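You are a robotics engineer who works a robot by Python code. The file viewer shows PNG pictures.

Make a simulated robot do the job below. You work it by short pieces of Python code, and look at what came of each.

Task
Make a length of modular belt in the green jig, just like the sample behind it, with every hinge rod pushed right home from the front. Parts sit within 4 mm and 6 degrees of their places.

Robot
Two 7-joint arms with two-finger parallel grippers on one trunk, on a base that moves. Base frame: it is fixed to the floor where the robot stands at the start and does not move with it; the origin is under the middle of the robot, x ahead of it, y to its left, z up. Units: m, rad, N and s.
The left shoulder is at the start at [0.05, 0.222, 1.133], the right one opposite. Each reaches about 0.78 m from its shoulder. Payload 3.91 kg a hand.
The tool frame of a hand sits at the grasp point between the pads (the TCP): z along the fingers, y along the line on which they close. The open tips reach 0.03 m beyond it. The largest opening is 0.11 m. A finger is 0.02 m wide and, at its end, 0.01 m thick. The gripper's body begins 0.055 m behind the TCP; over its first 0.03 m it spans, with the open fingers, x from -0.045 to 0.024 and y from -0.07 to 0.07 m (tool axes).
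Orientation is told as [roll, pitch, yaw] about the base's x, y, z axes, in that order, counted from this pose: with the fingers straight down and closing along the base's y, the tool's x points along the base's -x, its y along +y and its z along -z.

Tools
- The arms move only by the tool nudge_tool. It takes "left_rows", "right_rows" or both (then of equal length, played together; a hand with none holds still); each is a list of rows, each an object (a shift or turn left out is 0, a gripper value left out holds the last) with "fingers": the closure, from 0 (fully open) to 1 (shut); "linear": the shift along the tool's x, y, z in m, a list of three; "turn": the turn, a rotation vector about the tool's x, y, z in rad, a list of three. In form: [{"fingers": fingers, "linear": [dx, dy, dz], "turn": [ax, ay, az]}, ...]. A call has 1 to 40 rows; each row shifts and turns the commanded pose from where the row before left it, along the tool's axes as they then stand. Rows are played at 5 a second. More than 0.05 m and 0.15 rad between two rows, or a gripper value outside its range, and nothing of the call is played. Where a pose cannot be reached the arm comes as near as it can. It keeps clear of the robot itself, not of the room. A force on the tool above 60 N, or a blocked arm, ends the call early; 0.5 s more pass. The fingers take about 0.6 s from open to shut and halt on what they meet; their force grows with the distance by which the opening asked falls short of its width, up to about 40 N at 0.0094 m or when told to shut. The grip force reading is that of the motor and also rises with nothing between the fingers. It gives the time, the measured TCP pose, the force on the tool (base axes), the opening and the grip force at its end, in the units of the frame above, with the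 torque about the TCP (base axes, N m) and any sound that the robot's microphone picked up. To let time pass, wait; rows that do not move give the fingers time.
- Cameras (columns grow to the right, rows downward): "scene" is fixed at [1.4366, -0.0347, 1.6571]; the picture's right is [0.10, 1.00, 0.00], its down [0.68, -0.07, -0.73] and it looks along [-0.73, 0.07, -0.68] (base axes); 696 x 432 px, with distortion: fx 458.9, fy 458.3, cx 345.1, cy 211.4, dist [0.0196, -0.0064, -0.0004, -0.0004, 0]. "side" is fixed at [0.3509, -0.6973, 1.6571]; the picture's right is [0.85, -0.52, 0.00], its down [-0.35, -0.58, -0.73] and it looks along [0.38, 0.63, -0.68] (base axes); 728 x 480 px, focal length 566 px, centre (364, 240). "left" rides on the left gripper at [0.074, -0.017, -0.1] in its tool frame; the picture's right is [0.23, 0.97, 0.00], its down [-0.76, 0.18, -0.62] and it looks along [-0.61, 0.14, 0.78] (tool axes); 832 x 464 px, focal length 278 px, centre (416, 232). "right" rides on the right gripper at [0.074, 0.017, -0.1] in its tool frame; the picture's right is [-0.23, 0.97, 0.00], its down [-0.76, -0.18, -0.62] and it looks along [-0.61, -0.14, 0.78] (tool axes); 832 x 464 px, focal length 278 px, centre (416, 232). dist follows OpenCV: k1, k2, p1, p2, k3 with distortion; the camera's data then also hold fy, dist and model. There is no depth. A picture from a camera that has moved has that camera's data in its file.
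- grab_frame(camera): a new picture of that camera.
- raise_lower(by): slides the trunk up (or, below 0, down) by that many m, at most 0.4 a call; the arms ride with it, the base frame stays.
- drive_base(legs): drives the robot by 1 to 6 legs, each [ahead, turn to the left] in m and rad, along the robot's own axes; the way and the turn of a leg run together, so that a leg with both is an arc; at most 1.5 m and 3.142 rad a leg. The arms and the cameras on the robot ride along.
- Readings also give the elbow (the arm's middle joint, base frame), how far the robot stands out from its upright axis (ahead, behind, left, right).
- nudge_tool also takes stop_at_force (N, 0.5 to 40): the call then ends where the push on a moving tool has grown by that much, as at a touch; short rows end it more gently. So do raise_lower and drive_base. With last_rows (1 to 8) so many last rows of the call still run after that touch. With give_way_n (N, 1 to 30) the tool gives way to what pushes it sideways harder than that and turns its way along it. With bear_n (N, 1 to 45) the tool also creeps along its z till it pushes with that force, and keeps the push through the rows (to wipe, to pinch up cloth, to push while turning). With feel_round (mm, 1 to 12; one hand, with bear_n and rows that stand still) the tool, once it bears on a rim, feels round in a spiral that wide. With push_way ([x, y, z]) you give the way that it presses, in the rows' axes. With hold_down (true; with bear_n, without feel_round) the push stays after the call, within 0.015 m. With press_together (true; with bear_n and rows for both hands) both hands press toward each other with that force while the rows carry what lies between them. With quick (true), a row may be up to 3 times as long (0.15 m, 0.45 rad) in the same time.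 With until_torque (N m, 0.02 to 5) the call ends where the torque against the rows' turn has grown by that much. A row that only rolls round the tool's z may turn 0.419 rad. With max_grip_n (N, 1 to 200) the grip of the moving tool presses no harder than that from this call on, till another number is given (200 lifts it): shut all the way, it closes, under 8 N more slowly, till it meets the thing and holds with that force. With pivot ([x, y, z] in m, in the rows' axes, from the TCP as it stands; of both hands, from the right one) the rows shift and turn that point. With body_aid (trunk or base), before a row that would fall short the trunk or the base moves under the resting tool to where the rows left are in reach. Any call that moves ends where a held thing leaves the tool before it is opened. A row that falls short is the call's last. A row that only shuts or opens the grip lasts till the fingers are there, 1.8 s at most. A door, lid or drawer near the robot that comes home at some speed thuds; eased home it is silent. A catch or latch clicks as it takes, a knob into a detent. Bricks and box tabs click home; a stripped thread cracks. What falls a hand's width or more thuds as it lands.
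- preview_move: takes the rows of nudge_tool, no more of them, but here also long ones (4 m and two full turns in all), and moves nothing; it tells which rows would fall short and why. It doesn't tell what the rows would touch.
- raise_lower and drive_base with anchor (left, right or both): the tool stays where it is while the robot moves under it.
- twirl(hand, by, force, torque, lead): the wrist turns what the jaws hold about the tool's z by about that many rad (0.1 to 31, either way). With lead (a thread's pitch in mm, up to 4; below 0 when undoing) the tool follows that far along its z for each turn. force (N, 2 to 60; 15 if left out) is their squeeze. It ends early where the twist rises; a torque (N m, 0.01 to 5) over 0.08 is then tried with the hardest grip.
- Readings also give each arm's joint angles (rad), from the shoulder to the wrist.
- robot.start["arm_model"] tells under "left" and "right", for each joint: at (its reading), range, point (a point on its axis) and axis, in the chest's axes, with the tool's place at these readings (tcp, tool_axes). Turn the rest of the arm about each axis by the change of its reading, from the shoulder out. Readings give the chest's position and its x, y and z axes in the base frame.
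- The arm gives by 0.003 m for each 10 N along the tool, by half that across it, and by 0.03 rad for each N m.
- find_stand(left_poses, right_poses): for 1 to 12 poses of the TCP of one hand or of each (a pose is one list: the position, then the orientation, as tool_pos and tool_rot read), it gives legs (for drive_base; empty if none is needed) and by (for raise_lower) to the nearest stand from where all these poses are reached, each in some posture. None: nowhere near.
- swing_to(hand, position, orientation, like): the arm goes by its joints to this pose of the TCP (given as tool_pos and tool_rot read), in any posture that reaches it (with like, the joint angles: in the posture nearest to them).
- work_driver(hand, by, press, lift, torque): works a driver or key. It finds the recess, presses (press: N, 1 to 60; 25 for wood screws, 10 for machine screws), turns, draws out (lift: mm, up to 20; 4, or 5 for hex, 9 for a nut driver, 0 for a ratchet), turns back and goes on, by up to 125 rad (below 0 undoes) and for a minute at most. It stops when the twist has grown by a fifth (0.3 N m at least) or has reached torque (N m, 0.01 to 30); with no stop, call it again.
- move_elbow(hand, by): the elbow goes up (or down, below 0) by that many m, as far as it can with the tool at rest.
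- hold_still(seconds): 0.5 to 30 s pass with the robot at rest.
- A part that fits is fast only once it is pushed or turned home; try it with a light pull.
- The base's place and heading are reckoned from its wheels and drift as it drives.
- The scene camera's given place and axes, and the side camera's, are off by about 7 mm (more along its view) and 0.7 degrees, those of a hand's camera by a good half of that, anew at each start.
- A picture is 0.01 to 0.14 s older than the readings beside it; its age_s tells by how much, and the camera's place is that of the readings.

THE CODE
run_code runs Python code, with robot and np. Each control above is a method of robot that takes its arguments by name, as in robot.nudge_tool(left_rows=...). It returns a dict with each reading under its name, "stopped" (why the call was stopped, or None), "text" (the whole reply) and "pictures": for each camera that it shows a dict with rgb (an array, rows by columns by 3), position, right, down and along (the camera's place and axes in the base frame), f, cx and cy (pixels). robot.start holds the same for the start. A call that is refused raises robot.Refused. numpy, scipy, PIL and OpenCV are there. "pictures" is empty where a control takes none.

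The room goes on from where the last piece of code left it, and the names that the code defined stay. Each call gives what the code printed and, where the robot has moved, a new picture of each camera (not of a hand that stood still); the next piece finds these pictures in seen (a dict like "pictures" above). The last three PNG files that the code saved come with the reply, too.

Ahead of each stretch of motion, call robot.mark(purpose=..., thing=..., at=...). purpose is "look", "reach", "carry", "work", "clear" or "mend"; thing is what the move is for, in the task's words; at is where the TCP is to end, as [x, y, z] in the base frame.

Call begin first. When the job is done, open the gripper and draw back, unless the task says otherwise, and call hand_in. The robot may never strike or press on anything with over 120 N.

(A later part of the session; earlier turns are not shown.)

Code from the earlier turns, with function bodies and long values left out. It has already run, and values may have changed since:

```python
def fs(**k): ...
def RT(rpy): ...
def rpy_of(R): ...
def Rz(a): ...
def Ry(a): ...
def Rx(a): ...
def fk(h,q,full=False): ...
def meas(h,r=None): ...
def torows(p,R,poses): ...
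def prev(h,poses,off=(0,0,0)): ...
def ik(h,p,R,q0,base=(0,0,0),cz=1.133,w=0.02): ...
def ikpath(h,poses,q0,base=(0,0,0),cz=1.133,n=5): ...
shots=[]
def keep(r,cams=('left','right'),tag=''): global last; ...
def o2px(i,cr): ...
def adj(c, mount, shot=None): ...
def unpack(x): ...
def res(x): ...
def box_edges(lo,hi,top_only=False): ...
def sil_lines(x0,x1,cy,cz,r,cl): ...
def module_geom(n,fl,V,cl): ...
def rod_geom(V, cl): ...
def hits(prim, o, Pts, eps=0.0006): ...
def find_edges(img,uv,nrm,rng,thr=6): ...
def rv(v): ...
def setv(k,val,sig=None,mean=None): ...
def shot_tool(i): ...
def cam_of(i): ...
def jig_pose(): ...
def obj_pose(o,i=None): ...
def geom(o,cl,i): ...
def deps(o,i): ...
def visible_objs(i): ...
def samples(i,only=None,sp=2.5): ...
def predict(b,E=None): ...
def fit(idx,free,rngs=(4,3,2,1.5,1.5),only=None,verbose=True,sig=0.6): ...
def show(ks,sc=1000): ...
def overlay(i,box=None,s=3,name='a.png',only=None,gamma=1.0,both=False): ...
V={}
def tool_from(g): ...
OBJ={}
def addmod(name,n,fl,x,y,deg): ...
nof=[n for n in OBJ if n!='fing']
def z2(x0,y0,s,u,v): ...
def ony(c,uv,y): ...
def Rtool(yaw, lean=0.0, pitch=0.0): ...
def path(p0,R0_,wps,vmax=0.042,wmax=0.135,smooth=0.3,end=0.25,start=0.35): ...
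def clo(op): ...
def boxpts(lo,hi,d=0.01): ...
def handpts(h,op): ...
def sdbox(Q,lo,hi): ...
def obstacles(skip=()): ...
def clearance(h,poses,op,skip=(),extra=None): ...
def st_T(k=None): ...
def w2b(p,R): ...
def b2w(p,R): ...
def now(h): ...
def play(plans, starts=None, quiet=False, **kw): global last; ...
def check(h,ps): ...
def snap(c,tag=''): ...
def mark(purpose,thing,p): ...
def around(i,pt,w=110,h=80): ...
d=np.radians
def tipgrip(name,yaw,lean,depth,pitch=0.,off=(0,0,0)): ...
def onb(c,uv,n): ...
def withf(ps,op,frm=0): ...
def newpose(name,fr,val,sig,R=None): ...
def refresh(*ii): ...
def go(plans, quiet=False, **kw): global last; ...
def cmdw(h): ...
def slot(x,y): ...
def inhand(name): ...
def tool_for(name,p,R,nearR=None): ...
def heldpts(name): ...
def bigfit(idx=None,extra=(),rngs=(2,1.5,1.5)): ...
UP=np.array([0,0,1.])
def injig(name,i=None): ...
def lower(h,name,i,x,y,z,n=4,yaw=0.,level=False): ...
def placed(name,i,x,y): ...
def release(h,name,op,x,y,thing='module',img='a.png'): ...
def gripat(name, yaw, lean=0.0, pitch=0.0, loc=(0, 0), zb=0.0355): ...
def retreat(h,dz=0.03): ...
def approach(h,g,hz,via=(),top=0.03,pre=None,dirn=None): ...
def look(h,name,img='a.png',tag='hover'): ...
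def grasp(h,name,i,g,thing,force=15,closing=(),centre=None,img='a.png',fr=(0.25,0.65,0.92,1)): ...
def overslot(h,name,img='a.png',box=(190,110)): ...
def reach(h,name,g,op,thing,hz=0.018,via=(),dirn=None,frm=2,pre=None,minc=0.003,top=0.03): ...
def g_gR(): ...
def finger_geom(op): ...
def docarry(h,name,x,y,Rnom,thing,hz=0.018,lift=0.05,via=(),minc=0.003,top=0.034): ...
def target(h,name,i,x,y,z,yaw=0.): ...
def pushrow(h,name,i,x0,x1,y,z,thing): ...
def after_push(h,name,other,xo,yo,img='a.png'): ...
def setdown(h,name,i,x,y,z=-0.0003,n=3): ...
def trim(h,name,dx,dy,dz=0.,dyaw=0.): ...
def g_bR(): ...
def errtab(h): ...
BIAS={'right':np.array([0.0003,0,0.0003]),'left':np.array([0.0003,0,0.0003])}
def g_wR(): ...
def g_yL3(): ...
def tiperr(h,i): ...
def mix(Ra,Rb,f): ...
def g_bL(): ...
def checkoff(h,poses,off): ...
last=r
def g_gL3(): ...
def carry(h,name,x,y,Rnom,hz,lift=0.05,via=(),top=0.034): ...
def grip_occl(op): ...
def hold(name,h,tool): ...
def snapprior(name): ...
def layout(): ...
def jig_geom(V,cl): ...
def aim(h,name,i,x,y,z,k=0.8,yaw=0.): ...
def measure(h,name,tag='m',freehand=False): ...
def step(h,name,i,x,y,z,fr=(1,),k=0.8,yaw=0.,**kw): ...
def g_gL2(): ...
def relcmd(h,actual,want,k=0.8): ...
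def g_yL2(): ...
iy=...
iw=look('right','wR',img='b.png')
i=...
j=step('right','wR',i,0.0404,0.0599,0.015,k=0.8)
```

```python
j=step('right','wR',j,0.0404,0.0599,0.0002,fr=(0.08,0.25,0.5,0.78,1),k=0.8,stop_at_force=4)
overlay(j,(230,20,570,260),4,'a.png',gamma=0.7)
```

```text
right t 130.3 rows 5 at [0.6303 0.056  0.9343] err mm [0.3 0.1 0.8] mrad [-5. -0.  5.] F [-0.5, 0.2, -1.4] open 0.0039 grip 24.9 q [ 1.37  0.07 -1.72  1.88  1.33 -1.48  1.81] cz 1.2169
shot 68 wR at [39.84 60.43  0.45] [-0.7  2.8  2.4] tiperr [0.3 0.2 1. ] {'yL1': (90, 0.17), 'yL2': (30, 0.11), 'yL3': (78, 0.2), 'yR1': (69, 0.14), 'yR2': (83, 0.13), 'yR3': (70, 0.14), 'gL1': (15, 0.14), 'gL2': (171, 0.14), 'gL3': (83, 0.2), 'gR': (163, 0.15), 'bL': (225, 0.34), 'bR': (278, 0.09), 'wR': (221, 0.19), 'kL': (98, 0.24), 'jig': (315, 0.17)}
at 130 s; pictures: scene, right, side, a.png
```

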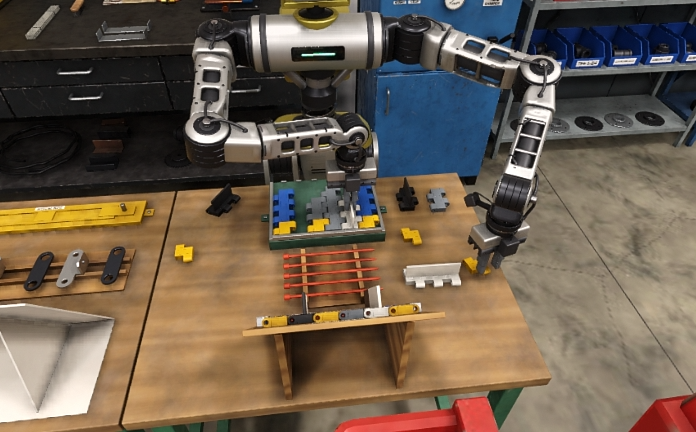

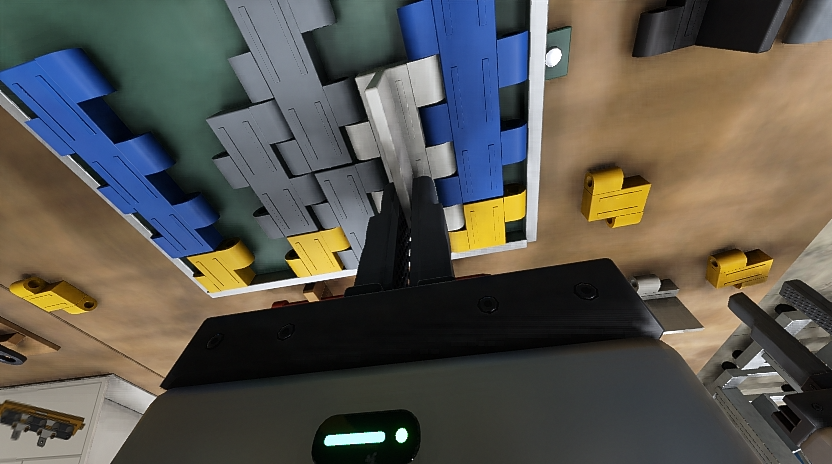

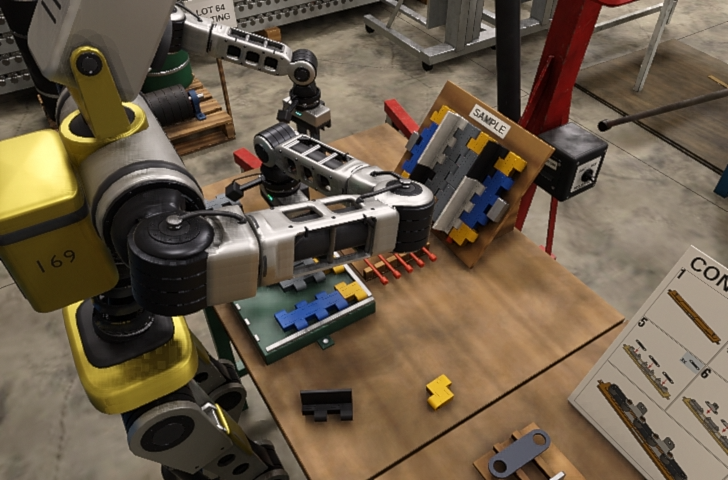

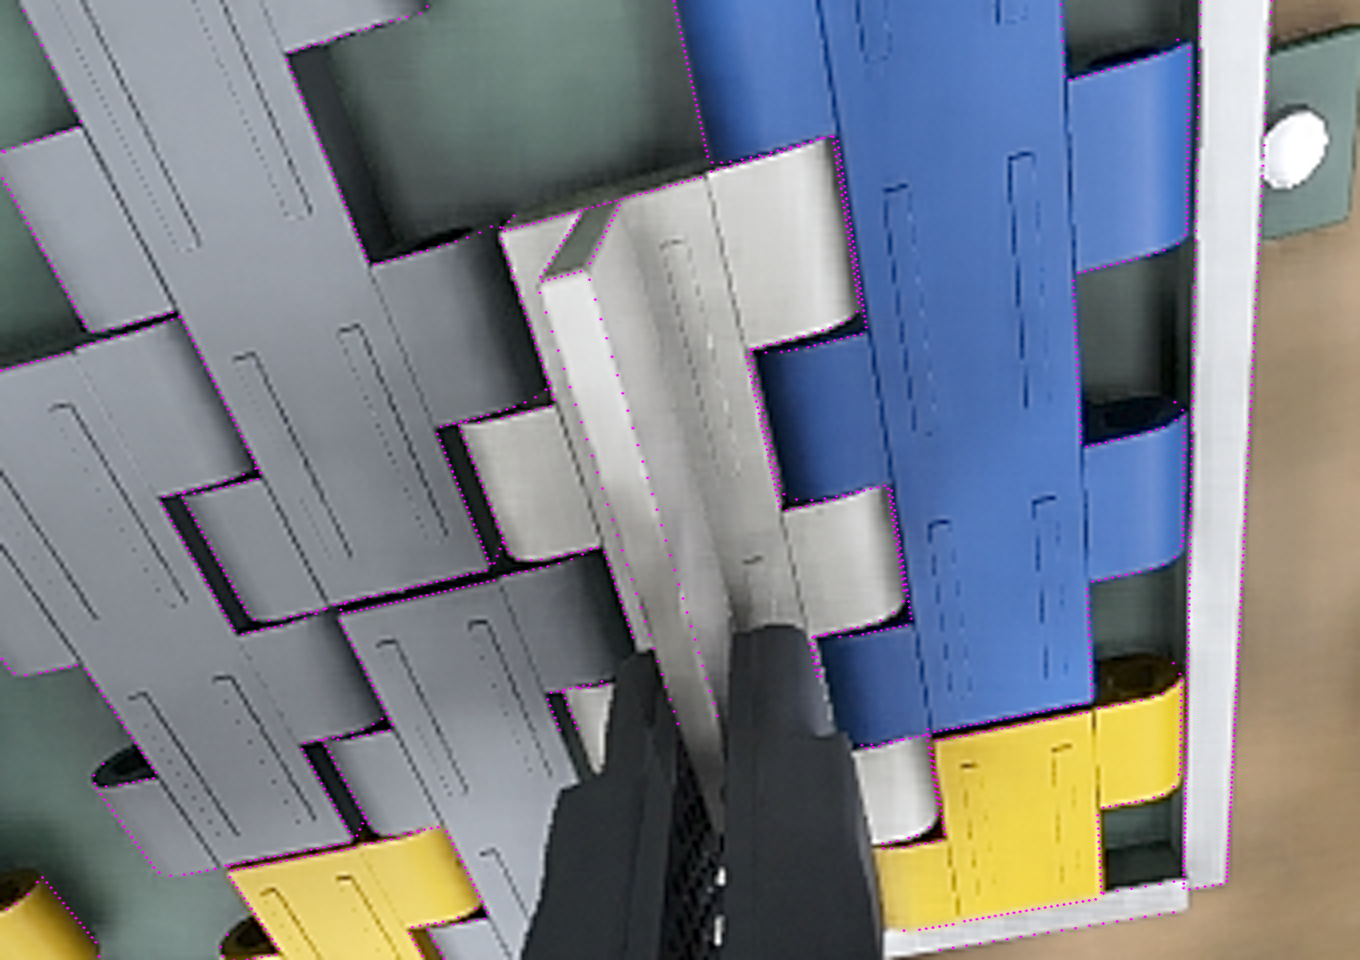

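```python
j=trim('right','wR',0.0005,-0.0004,-0.0002); shots[j]['off']=True
i=release('right','wR',0.016,0.0403,0.06,'white module')
def refit_layout(i,names):
    ks=[newpose(n,'jig',V[OBJ[n]['key']].copy(),[0.0005,0.0005,0.005]) for n in names]; refresh(i)
    fit([i],[f's{i}']+ks,rngs=(2,1.5,1.5),only=nof,verbose=False); layout()
refit_layout(i,['bL','yL3','gL2','gL3','wR'])
```

```text
right t 130.6 rows 1 at [0.6304 0.0562 0.9341] err mm [-0.1  0.7  0.8] mrad [-3. -1.  5.] F [-0.9, 1.1, 1.9] open 0.0039 grip 24.6 q [ 1.36  0.07 -1.72  1.88  1.32 -1.48  1.81] cz 1.2196
shot 69 now at [39.92 60.37  0.32] [-0.3  1.2  2.7]
right t 131.2 rows 1 at [0.6304 0.0561 0.934 ] err mm [-0.1  0.6  0.7] mrad [-3. -1.  5.] F [-0.4, 0.1, -0.7] open 0.0159 grip 0.2 q [ 1.36  0.07 -1.72  1.88  1.32 -1.48  1.81] cz 1.2195
wR lies at [40.13 60.38  3.46] fit (233, np.float64(0.17427562922240916))
yL3 [ 80.71 100.26   2.06]; yR2 [ 80.74 -99.49   3.06]; yR3 [ 80.19 -19.69  -1.98]; gL2 [-19.82  19.58   2.65]; gL3 [60.53 20.26  0.08]; gR [ 20.33 -19.96  -2.92]; bL [  0.48 100.06   3.37]; bR [   0.79 -100.4     2.74]; wR [40.14 60.47  3.15];
at 131 s; pictures: scene, right, side, a.png
```

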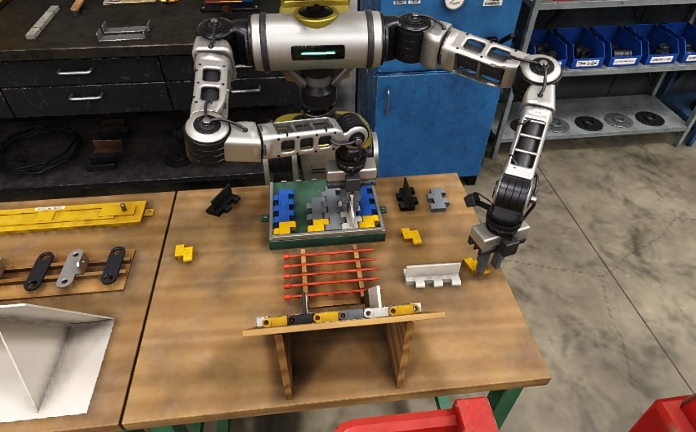

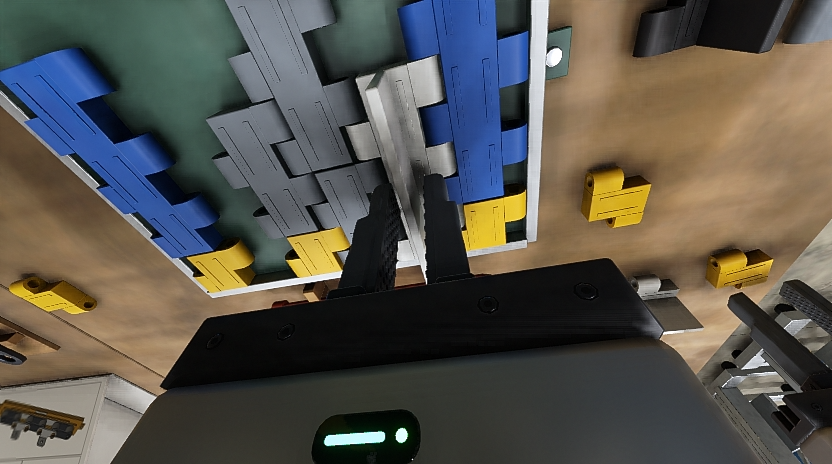

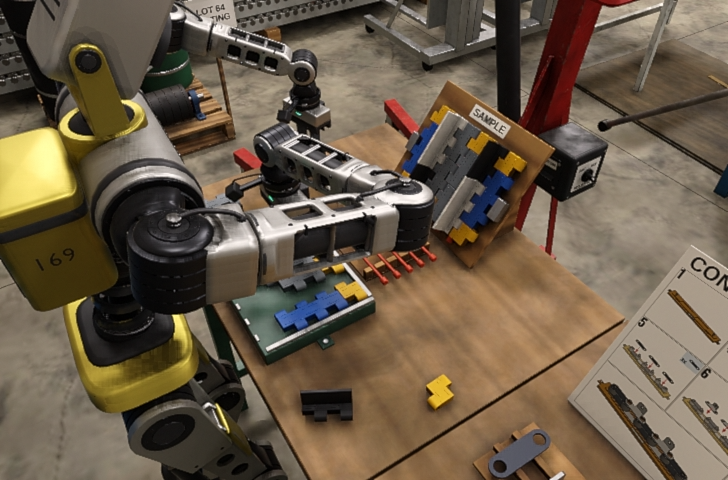

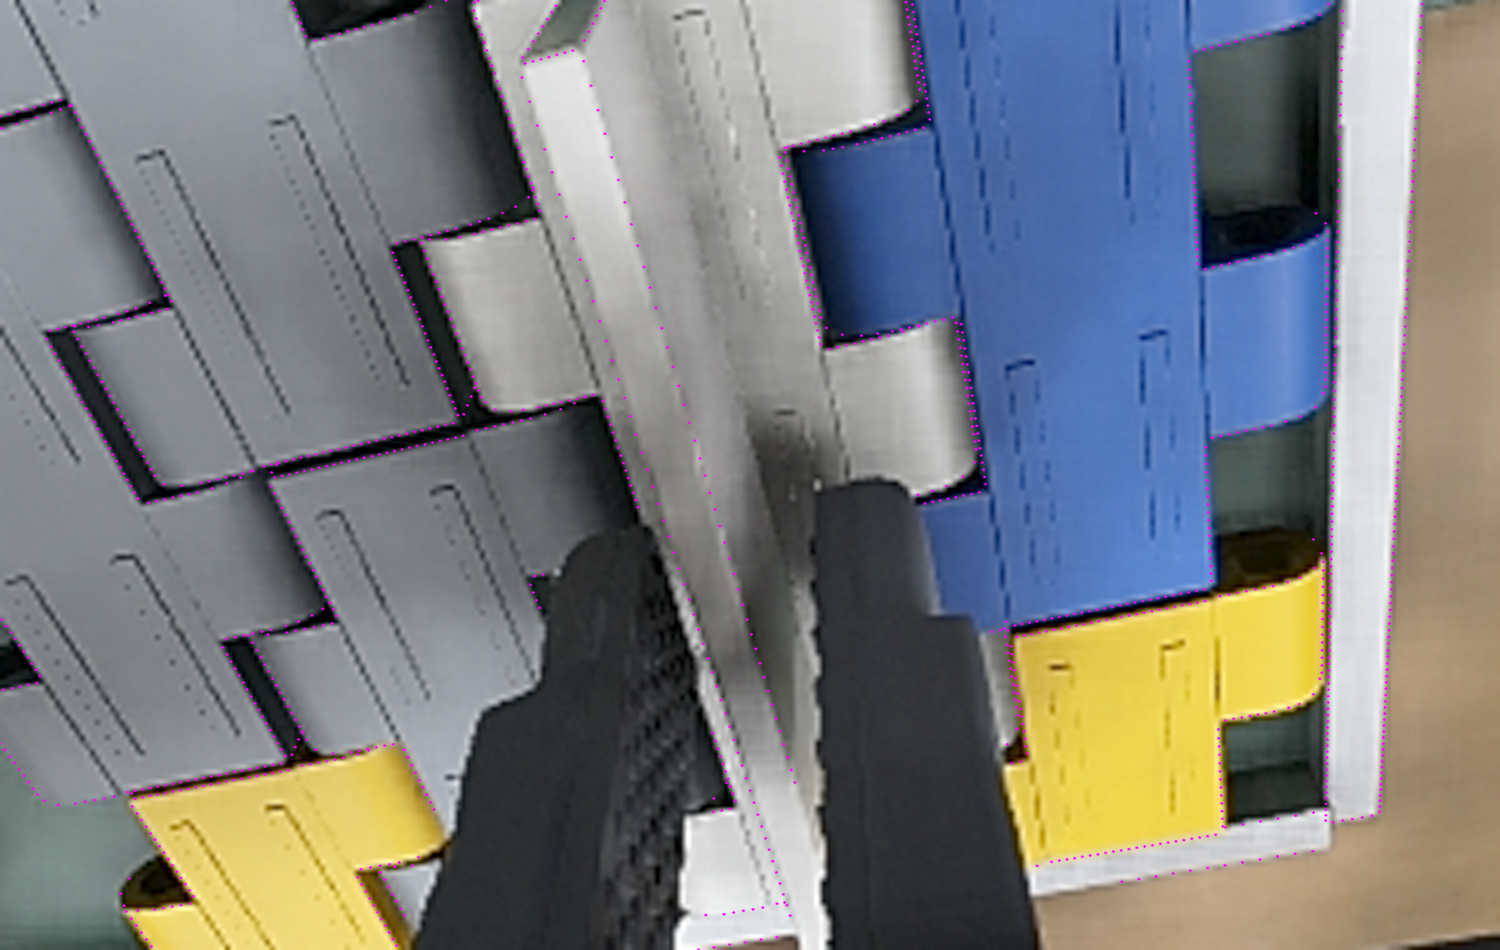

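```python
def g_yR1(): return gripat('yR1',V['yR1_0'][2]-np.pi/2,loc=(0.01,-0.025),zb=0.038)
pc,Rc_=cmdw('right')
i=reach('right','yR1',g_yR1(),0.028,'yellow module',hz=0.016,pre=[(pc+UP*0.025,Rc_),(pc+UP*0.045,Rc_)],via=[([0.68,-0.17,0.965],Rtool(d(3)))],top=0.03,frm=3)
print(tiperr('right',i)*1000)
```

```text
15 way [('fingers', 0.0108, 'yR1', 11), ('body', 0.0937, 'yR1', 11)] at grip [('fingers', 0.0018, 'yR1', 0), ('body', 0.0777, 'yR1', 0)] every row is in reach
right t 134.5 rows 15 at [ 0.7279 -0.3253  0.902 ] err mm [ 2.5 -0.1 -0.9] mrad [-1.  1.  3.] F [0.2, -0.2, -0.4] open 0.0278 grip 0.0 q [ 1.38  1.2  -1.76  1.92  1.37 -1.25  0.67] cz 1.2168
shot 71 corr [ 0.  -0.  -0.  -0.1  0.2  0.2] yR1 moved [ 0.16 -0.45  2.13] fit (126, np.float64(0.14697223156675293))
[ 1.8847  0.3223 -0.4269]
at 135 s; pictures: scene, right, side, a.png
```

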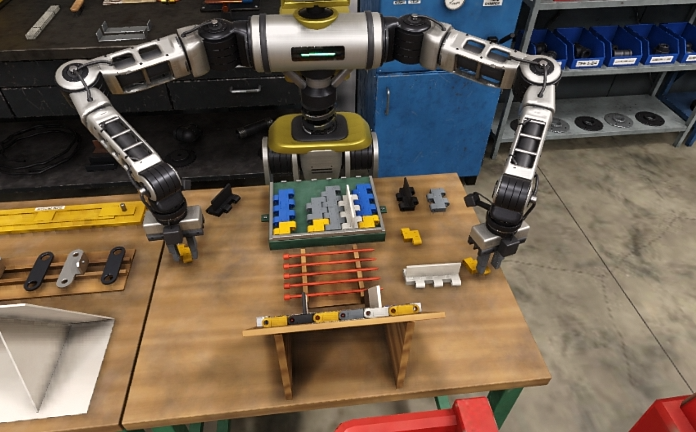

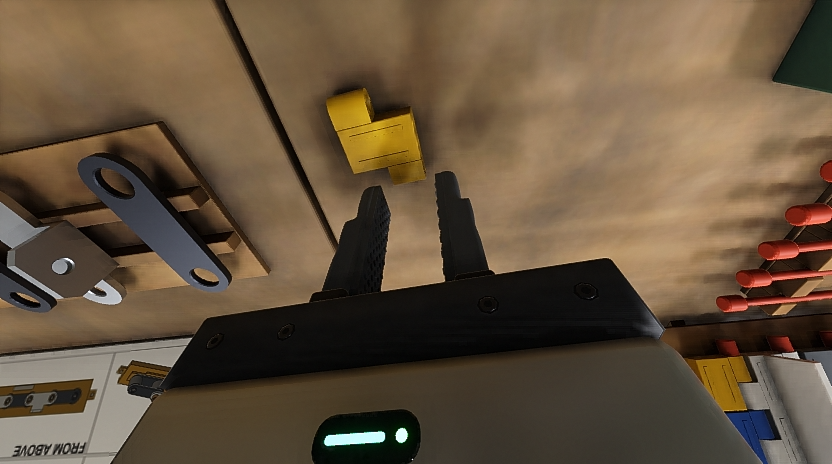

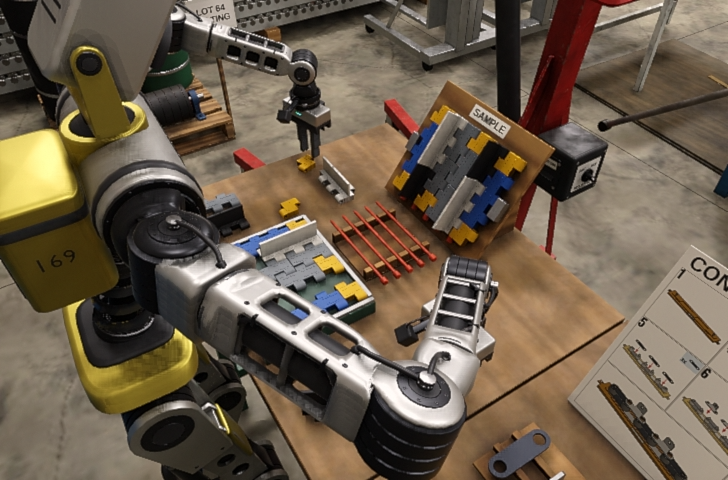

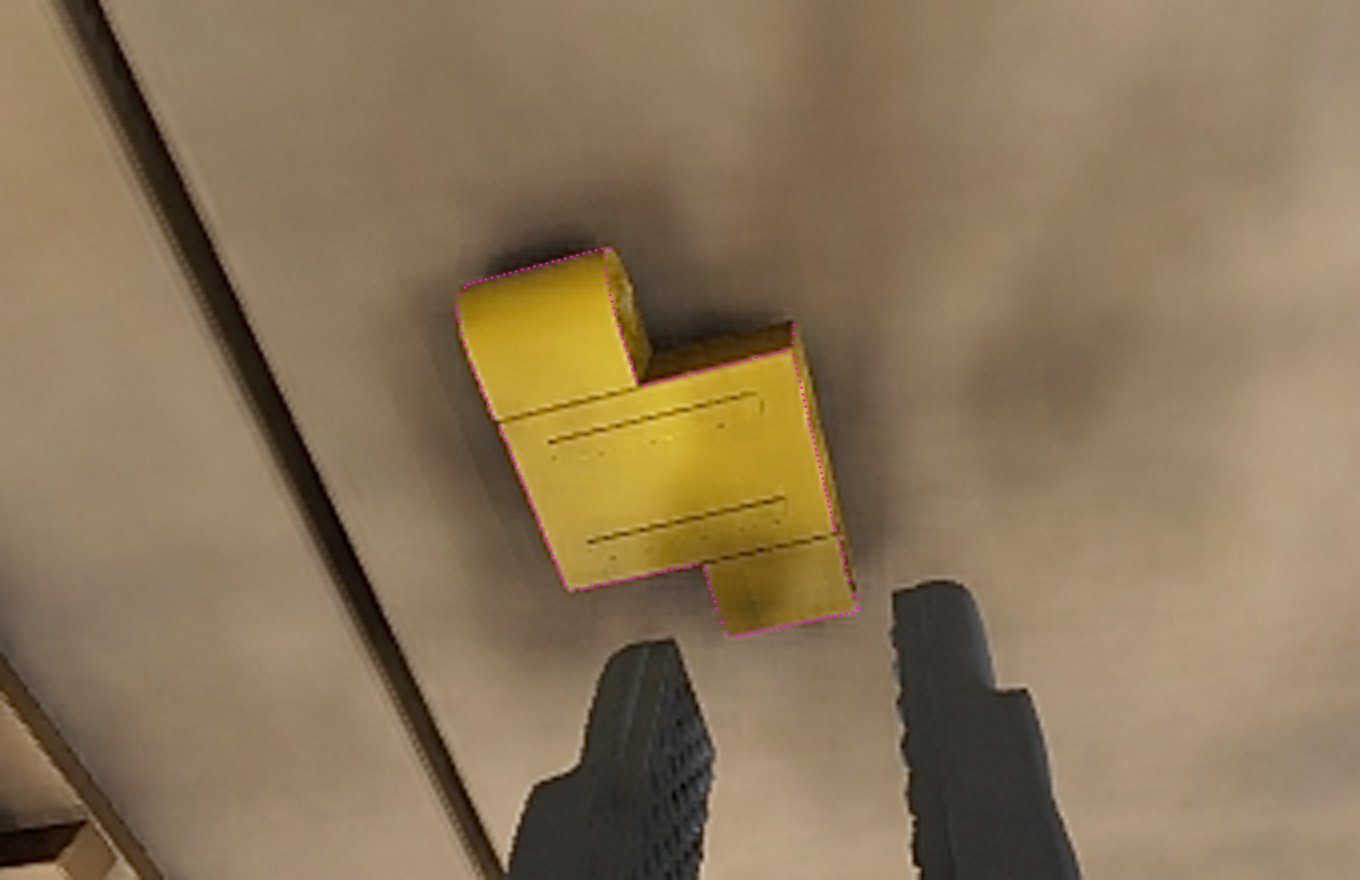

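```python
import inspect
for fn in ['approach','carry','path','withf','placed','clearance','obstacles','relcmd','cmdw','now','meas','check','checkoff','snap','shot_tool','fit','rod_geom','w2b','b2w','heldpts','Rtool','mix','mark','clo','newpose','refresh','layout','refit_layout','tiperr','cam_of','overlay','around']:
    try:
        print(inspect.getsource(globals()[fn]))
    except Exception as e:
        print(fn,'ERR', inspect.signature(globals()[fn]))
iR=71
iL=look('left','yL2',img='a.png')
print(cmdw('left'),cmdw('right'))
print(g_yL2(),g_yR1())
```

```text
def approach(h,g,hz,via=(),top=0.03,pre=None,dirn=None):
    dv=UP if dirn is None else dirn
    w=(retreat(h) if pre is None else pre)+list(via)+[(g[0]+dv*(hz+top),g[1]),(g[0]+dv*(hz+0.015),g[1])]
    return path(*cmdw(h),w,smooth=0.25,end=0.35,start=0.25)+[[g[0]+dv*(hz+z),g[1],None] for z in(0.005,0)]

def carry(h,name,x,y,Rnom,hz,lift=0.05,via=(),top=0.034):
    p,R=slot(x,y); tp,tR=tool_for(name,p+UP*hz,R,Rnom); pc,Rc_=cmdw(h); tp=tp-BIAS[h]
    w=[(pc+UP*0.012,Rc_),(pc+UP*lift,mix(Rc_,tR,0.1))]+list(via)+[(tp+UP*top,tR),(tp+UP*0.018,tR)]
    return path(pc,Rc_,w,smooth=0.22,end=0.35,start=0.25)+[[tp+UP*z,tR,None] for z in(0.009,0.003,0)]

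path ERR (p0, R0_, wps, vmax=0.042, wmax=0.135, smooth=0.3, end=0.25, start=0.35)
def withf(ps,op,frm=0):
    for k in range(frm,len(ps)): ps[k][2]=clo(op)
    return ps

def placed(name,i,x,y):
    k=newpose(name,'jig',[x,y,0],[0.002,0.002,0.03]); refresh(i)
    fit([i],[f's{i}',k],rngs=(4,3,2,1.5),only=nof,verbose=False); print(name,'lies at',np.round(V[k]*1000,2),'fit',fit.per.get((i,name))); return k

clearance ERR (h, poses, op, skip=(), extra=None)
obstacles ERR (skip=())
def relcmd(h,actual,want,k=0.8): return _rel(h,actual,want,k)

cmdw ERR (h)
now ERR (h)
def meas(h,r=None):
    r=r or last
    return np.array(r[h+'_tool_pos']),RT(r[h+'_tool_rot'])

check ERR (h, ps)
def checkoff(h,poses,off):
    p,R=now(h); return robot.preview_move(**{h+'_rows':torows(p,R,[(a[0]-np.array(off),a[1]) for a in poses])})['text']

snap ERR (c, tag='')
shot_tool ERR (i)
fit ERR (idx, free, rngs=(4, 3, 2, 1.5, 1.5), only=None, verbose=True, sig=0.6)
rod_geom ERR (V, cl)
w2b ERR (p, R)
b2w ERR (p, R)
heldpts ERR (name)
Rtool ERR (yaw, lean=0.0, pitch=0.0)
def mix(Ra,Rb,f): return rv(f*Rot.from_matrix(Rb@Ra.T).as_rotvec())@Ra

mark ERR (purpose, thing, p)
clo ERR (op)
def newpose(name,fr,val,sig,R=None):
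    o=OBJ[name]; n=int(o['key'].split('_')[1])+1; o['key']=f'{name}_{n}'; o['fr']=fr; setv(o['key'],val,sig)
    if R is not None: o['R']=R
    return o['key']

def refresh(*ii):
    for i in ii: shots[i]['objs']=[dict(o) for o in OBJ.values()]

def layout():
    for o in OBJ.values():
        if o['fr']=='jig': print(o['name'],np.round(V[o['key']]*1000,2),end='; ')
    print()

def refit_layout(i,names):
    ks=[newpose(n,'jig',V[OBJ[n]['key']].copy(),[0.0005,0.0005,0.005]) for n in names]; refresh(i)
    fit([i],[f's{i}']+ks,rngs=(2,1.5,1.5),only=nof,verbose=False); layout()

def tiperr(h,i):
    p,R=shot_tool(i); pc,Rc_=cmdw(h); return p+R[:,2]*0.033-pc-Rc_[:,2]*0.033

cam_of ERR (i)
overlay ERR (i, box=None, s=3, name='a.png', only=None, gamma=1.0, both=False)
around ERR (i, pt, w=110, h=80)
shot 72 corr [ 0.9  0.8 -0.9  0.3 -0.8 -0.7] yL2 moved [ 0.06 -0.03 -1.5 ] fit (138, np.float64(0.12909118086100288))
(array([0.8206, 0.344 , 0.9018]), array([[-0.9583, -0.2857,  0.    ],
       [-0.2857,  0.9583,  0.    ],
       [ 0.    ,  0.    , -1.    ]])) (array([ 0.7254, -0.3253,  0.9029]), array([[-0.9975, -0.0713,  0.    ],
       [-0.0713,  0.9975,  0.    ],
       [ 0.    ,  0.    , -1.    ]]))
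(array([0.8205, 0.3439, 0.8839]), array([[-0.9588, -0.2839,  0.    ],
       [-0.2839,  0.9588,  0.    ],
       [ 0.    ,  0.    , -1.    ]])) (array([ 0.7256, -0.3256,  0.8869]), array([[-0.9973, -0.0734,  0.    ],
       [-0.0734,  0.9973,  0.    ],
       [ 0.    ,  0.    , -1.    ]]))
at 135 s; pictures: a.png
```

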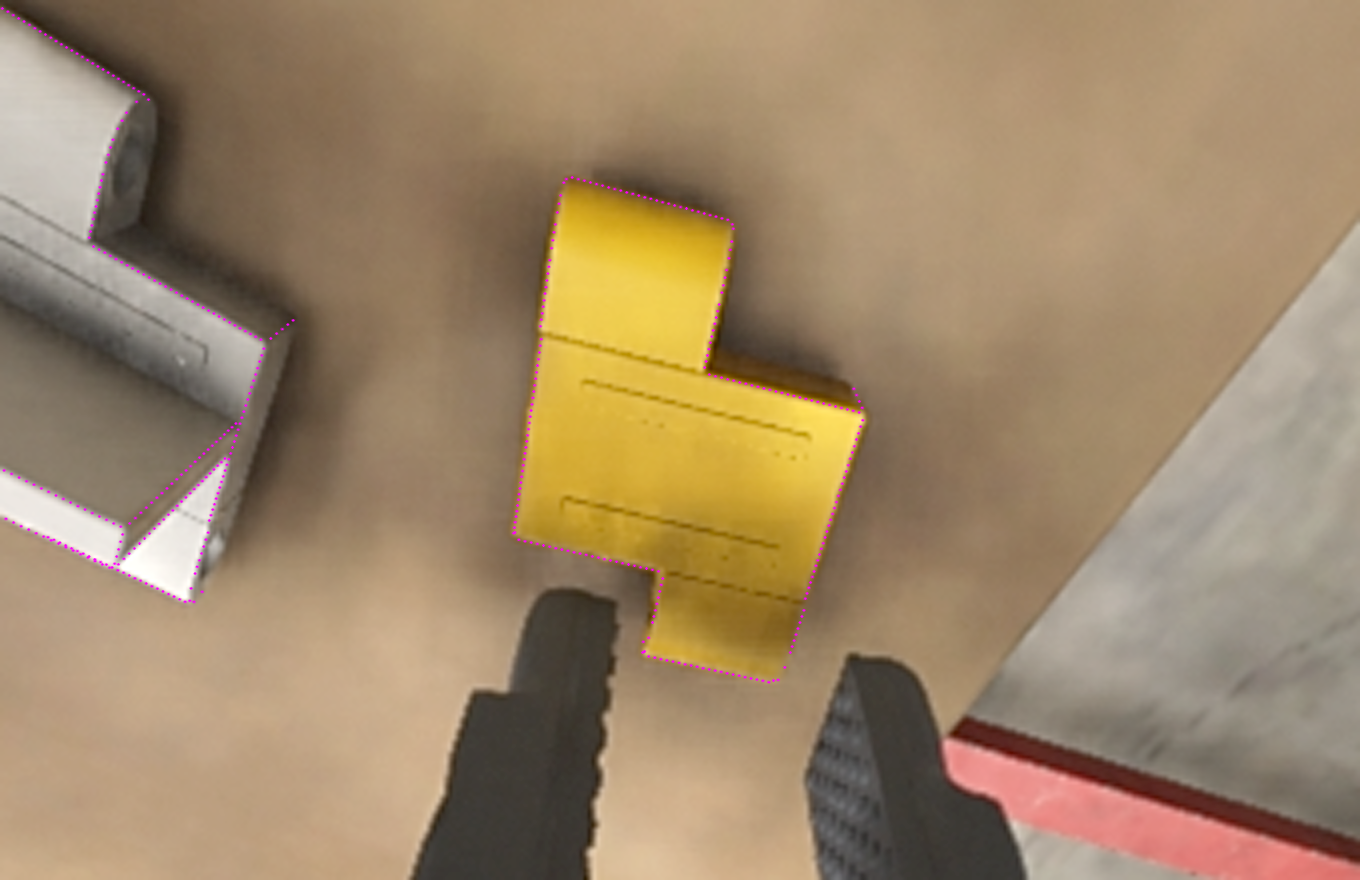

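```python
from PIL import Image
a=robot.grab_frame(camera='scene'); b=robot.grab_frame(camera='side')
def getrgb(r,c): 
    return r['pictures'][c]['rgb'] if 'pictures' in r else r['rgb']
A=getrgb(a,'scene'); B=getrgb(b,'side')
Image.fromarray(A).resize((696*2,432*2),Image.LANCZOS).save('a.png')
Image.fromarray(B).resize((728*2,480*2),Image.LANCZOS).save('b.png')
overlay(iR,None,2,'c.png',gamma=0.8)
for n,o in OBJ.items(): print(n,{k:v for k,v in o.items() if k!='R'}, np.round(V[o['key']],4))
```

```text
yL1 {'name': 'yL1', 'kind': 'mod', 'n': 1, 'fl': 0, 'fr': 'table', 'key': 'yL1_0'} [0.6932 0.198  1.6093]
yL2 {'name': 'yL2', 'kind': 'mod', 'n': 1, 'fl': 0, 'fr': 'table', 'key': 'yL2_0'} [0.7988 0.327  1.8587]
yL3 {'name': 'yL3', 'kind': 'mod', 'n': 1, 'fl': 0, 'fr': 'jig', 'key': 'yL3_5'} [0.0807 0.1003 0.0021]
yR1 {'name': 'yR1', 'kind': 'mod', 'n': 1, 'fl': 0, 'fr': 'table', 'key': 'yR1_0'} [ 0.7008 -0.3375  1.6443]
yR2 {'name': 'yR2', 'kind': 'mod', 'n': 1, 'fl': 0, 'fr': 'jig', 'key': 'yR2_5'} [ 0.0807 -0.0995  0.0031]
yR3 {'name': 'yR3', 'kind': 'mod', 'n': 1, 'fl': 0, 'fr': 'jig', 'key': 'yR3_3'} [ 0.0802 -0.0197 -0.002 ]
gL1 {'name': 'gL1', 'kind': 'mod', 'n': 2, 'fl': 0, 'fr': 'table', 'key': 'gL1_0'} [ 0.5687  0.2942 -0.0079]
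gL2 {'name': 'gL2', 'kind': 'mod', 'n': 2, 'fl': 0, 'fr': 'jig', 'key': 'gL2_3'} [-0.0198  0.0196  0.0027]
gL3 {'name': 'gL3', 'kind': 'mod', 'n': 2, 'fl': 0, 'fr': 'jig', 'key': 'gL3_3'} [0.0605 0.0203 0.0001]
gR {'name': 'gR', 'kind': 'mod', 'n': 2, 'fl': 0, 'fr': 'jig', 'key': 'gR_2'} [ 0.0203 -0.02   -0.0029]
bL {'name': 'bL', 'kind': 'mod', 'n': 3, 'fl': 0, 'fr': 'jig', 'key': 'bL_3'} [0.0005 0.1001 0.0034]
bR {'name': 'bR', 'kind': 'mod', 'n': 3, 'fl': 0, 'fr': 'jig', 'key': 'bR_2'} [ 0.0008 -0.1004  0.0027]
wL {'name': 'wL', 'kind': 'mod', 'n': 3, 'fl': 1, 'fr': 'table', 'key': 'wL_0'} [0.8209 0.2187 1.5633]
wR {'name': 'wR', 'kind': 'mod', 'n': 3, 'fl': 1, 'fr': 'jig', 'key': 'wR_3'} [0.0401 0.0605 0.0032]
kL {'name': 'kL', 'kind': 'mod', 'n': 2, 'fl': 1, 'fr': 'table', 'key': 'kL_0'} [0.5574 0.2144 0.0287]
kR {'name': 'kR', 'kind': 'mod', 'n': 2, 'fl': 1, 'fr': 'table', 'key': 'kR_0'} [ 0.5373 -0.264  -0.5002]
r0 {'name': 'r0', 'kind': 'rod', 'fr': 'rack', 'key': 'r0_0'} [ 0.7461 -0.0957  1.5894]
r1 {'name': 'r1', 'kind': 'rod', 'fr': 'rack', 'key': 'r1_0'} [ 0.775  -0.0954  1.5899]
r2 {'name': 'r2', 'kind': 'rod', 'fr': 'rack', 'key': 'r2_0'} [ 0.8028 -0.0946  1.5881]
r3 {'name': 'r3', 'kind': 'rod', 'fr': 'rack', 'key': 'r3_0'} [ 0.8298 -0.0947  1.5869]
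r4 {'name': 'r4', 'kind': 'rod', 'fr': 'rack', 'key': 'r4_0'} [ 0.8588 -0.0942  1.5885]
Traceback (most recent call last):
  File "code77", line 9, in <module>
    for n,o in OBJ.items(): print(n,{k:v for k,v in o.items() if k!='R'}, np.round(V[o['key']],4))
                                                                                     ~^^^^^^^
KeyError: 'key'
at 135 s; pictures: a.png, b.png, c.png
```

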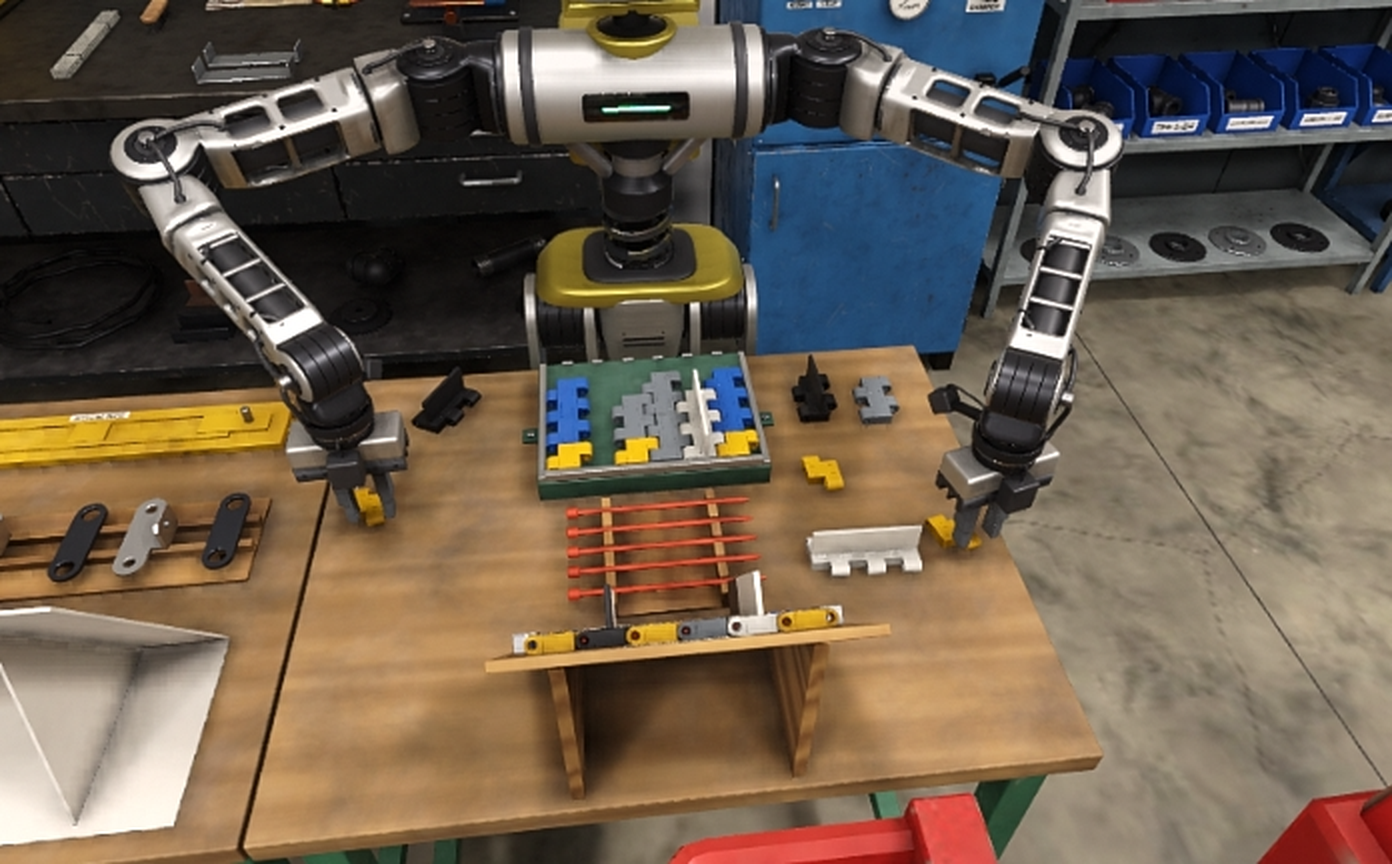

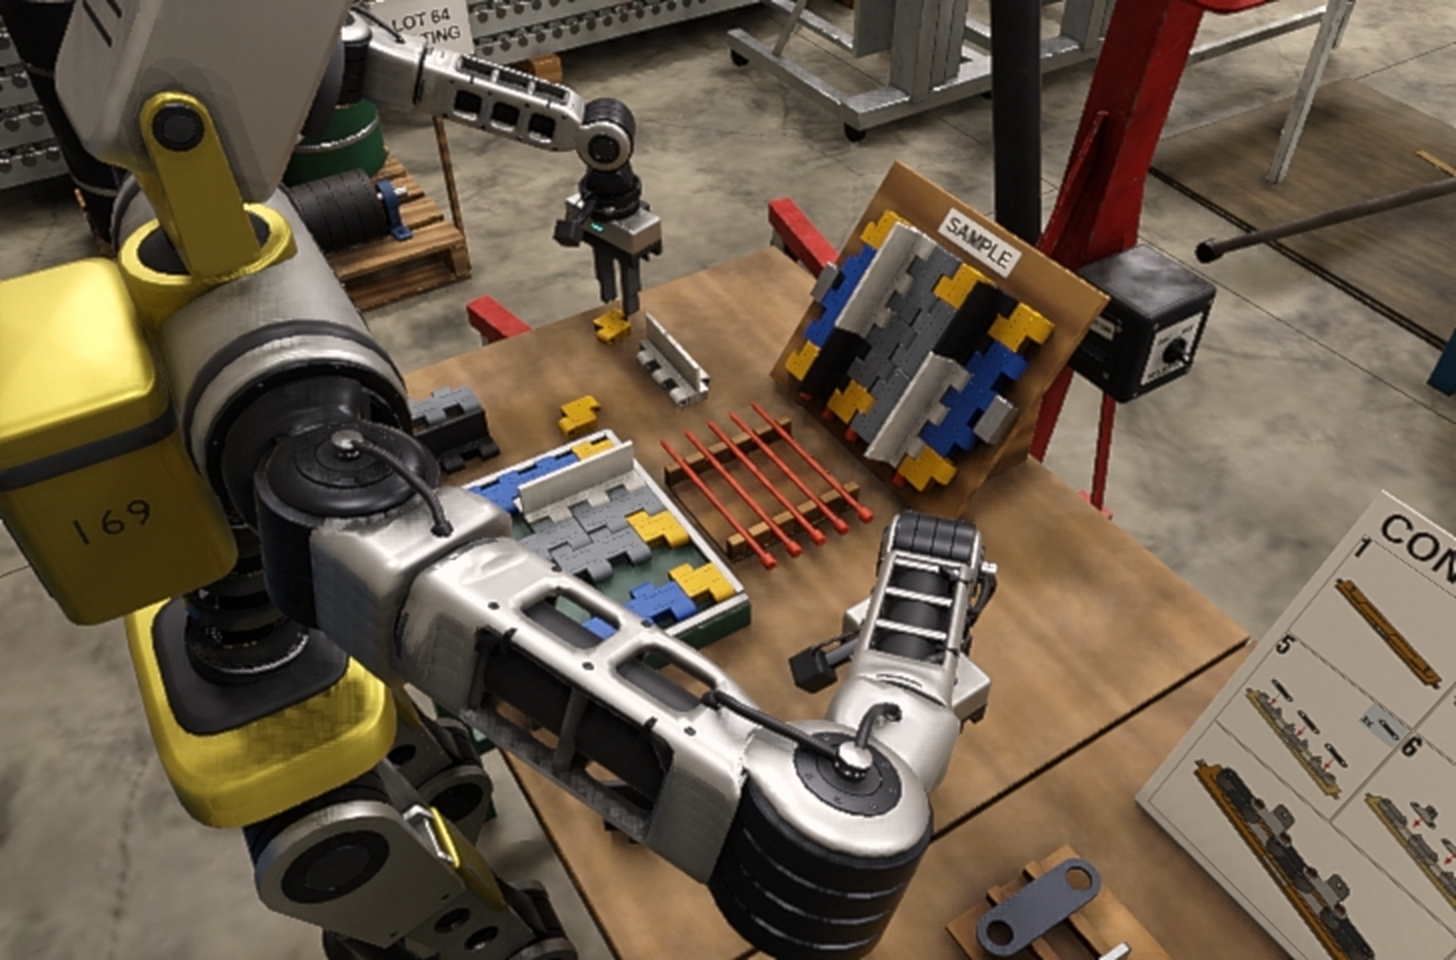

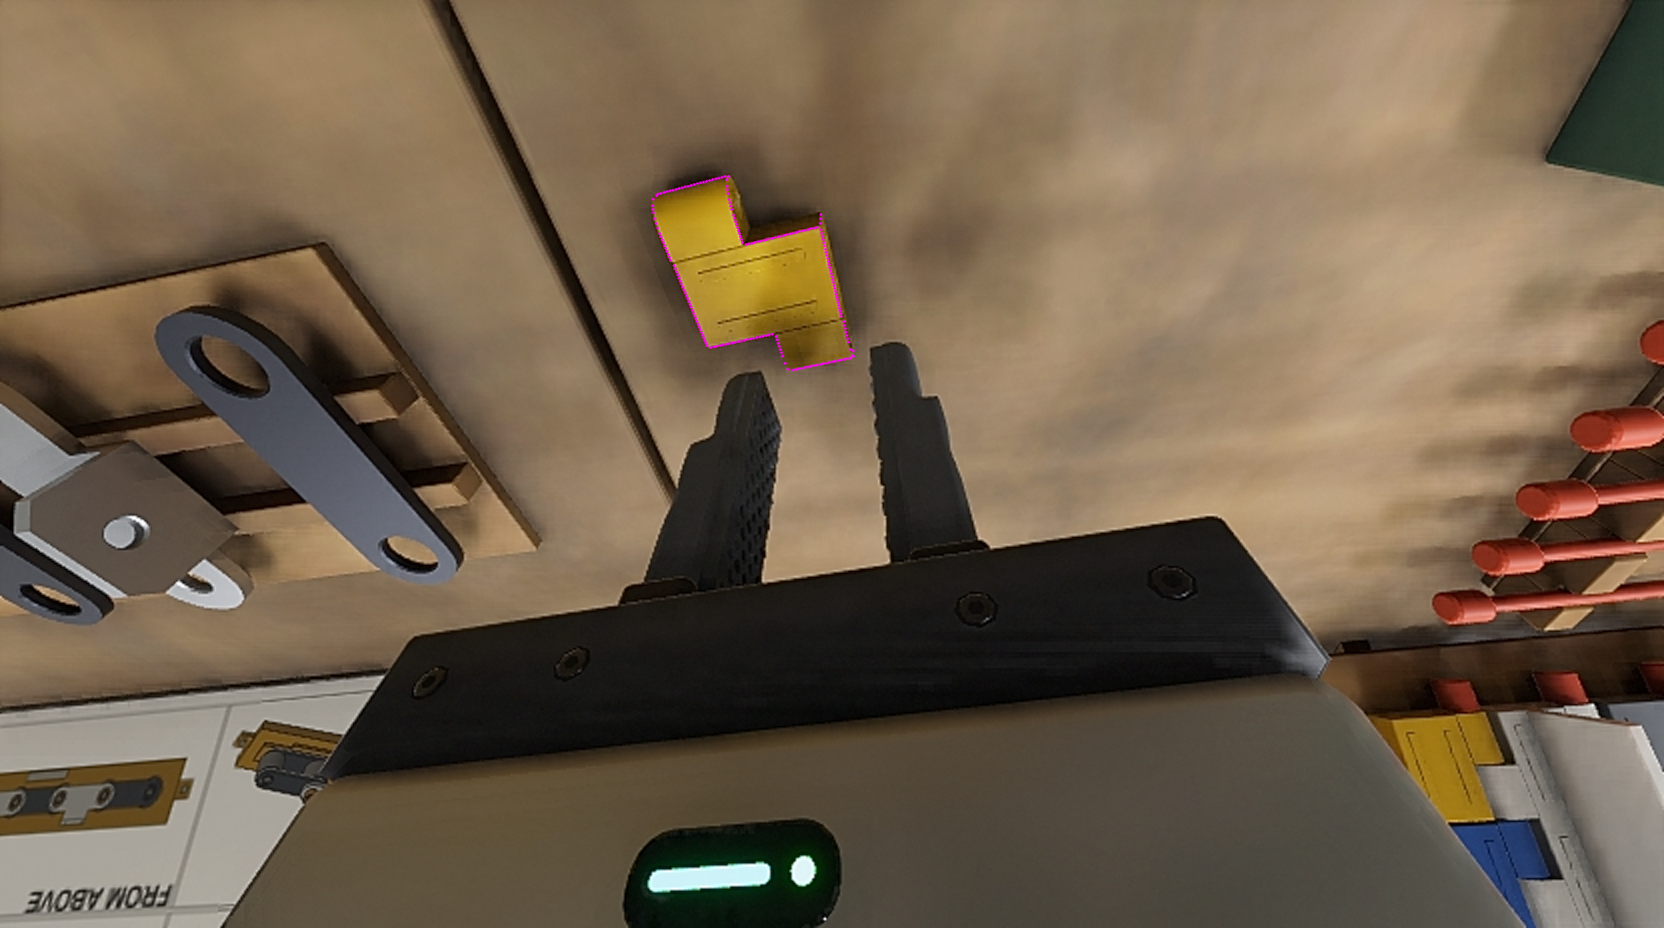

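```python
jL=grasp('left','yL2',iL,g_yL2(),'yellow module',force=20,centre=(0.01,-0.02),img='a.png')
print(last['left_opening'])
jR=grasp('right','yR1',iR,g_yR1(),'yellow module',force=20,centre=(0.01,-0.02),img='b.png')
print(last['right_opening'])
print(last['text'])
```

```text
go 17.0 side [1.5 0.3 0. ]
left t 136.4 rows 5 at [0.821  0.3434 0.8843] err mm [-1.2 -0.9 -0.5] mrad [-1.  5. -5.] F [0.6, 0.5, 0.3] open 0.0182 grip 18.4 q [ 1.41  0.98 -1.81  1.46  1.53 -1.19  0.79] cz 1.2168
actual-want [ 0.7 -0.1 -0. ] [-5.  2. -1.]
in hand [ 26.2 -10.   35.1  -0.2  -0.5  -1.3] was [ 26.1 -10.   35.1] {(73, 'yL2'): (138, np.float64(0.1222440302372167))}
0.0182
go 15.7 side [-1.5 -0.7  0. ]
right t 138.3 rows 5 at [ 0.7252 -0.3265  0.8874] err mm [ 1.3 -0.6  0.2] mrad [-4.  1.  3.] F [-0.1, 0.9, 0.4] open 0.0186 grip 19.1 q [ 1.34  1.19 -1.78  1.9   1.35 -1.21  0.67] cz 1.2168
actual-want [ 0.2 -0.7  0.3] [-2. -0.  2.]
in hand [25.9 -9.8 38.5  0.   0.4 -4. ] was [ 25.8 -10.   38.3] {(74, 'yR1'): (119, np.float64(0.1673200577498521))}
0.0186
time_s: 138.3
left_tool_pos: [0.8191, 0.3428, 0.8843]
left_tool_rot: [-0.004, 0.004, 0.285]
left_wrist_force: [0.3, -0.3, 0.5]
left_ft_torque: [0.05, -0.04, 0.0]
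left_opening: 0.0182
left_grasp_force: 18.3
left_joint angles: [1.41, 0.981, -1.813, 1.456, 1.527, -1.187, 0.787]
left_elbow: [0.5776, 0.4546, 1.1838]
right_tool_pos: [0.7233, -0.3271, 0.8874]
right_tool_rot: [-0.003, 0.001, 0.074]
right_wrist_force: [-0.1, 0.9, 0.4]
right_ft_torque: [0.02, 0.0, -0.01]
right_opening: 0.0186
right_grasp_force: 19.1
right_joint angles: [1.344, 1.192, -1.775, 1.897, 1.346, -1.21, 0.674]
right_elbow: [0.5122, -0.4915, 1.1843]
right joints allow a turn about the tool's z of: [2.269, -3.665]
trunk travel left (down, up): [-0.459, 0.023]
robot x, y, heading: [0.3431, -0.0015, -0.007]
stands out: [0.52, 0.293, 0.523, 0.557]
chest position: [0.3439, -0.0023, 1.2168]
chest axes: [[1.0, -0.0075, 0.0], [0.0075, 1.0, 0.0], [0.0, 0.0, 1.0]]
stops so far: 1
at 138 s; pictures: scene, right, left, side, a.png, b.png
```

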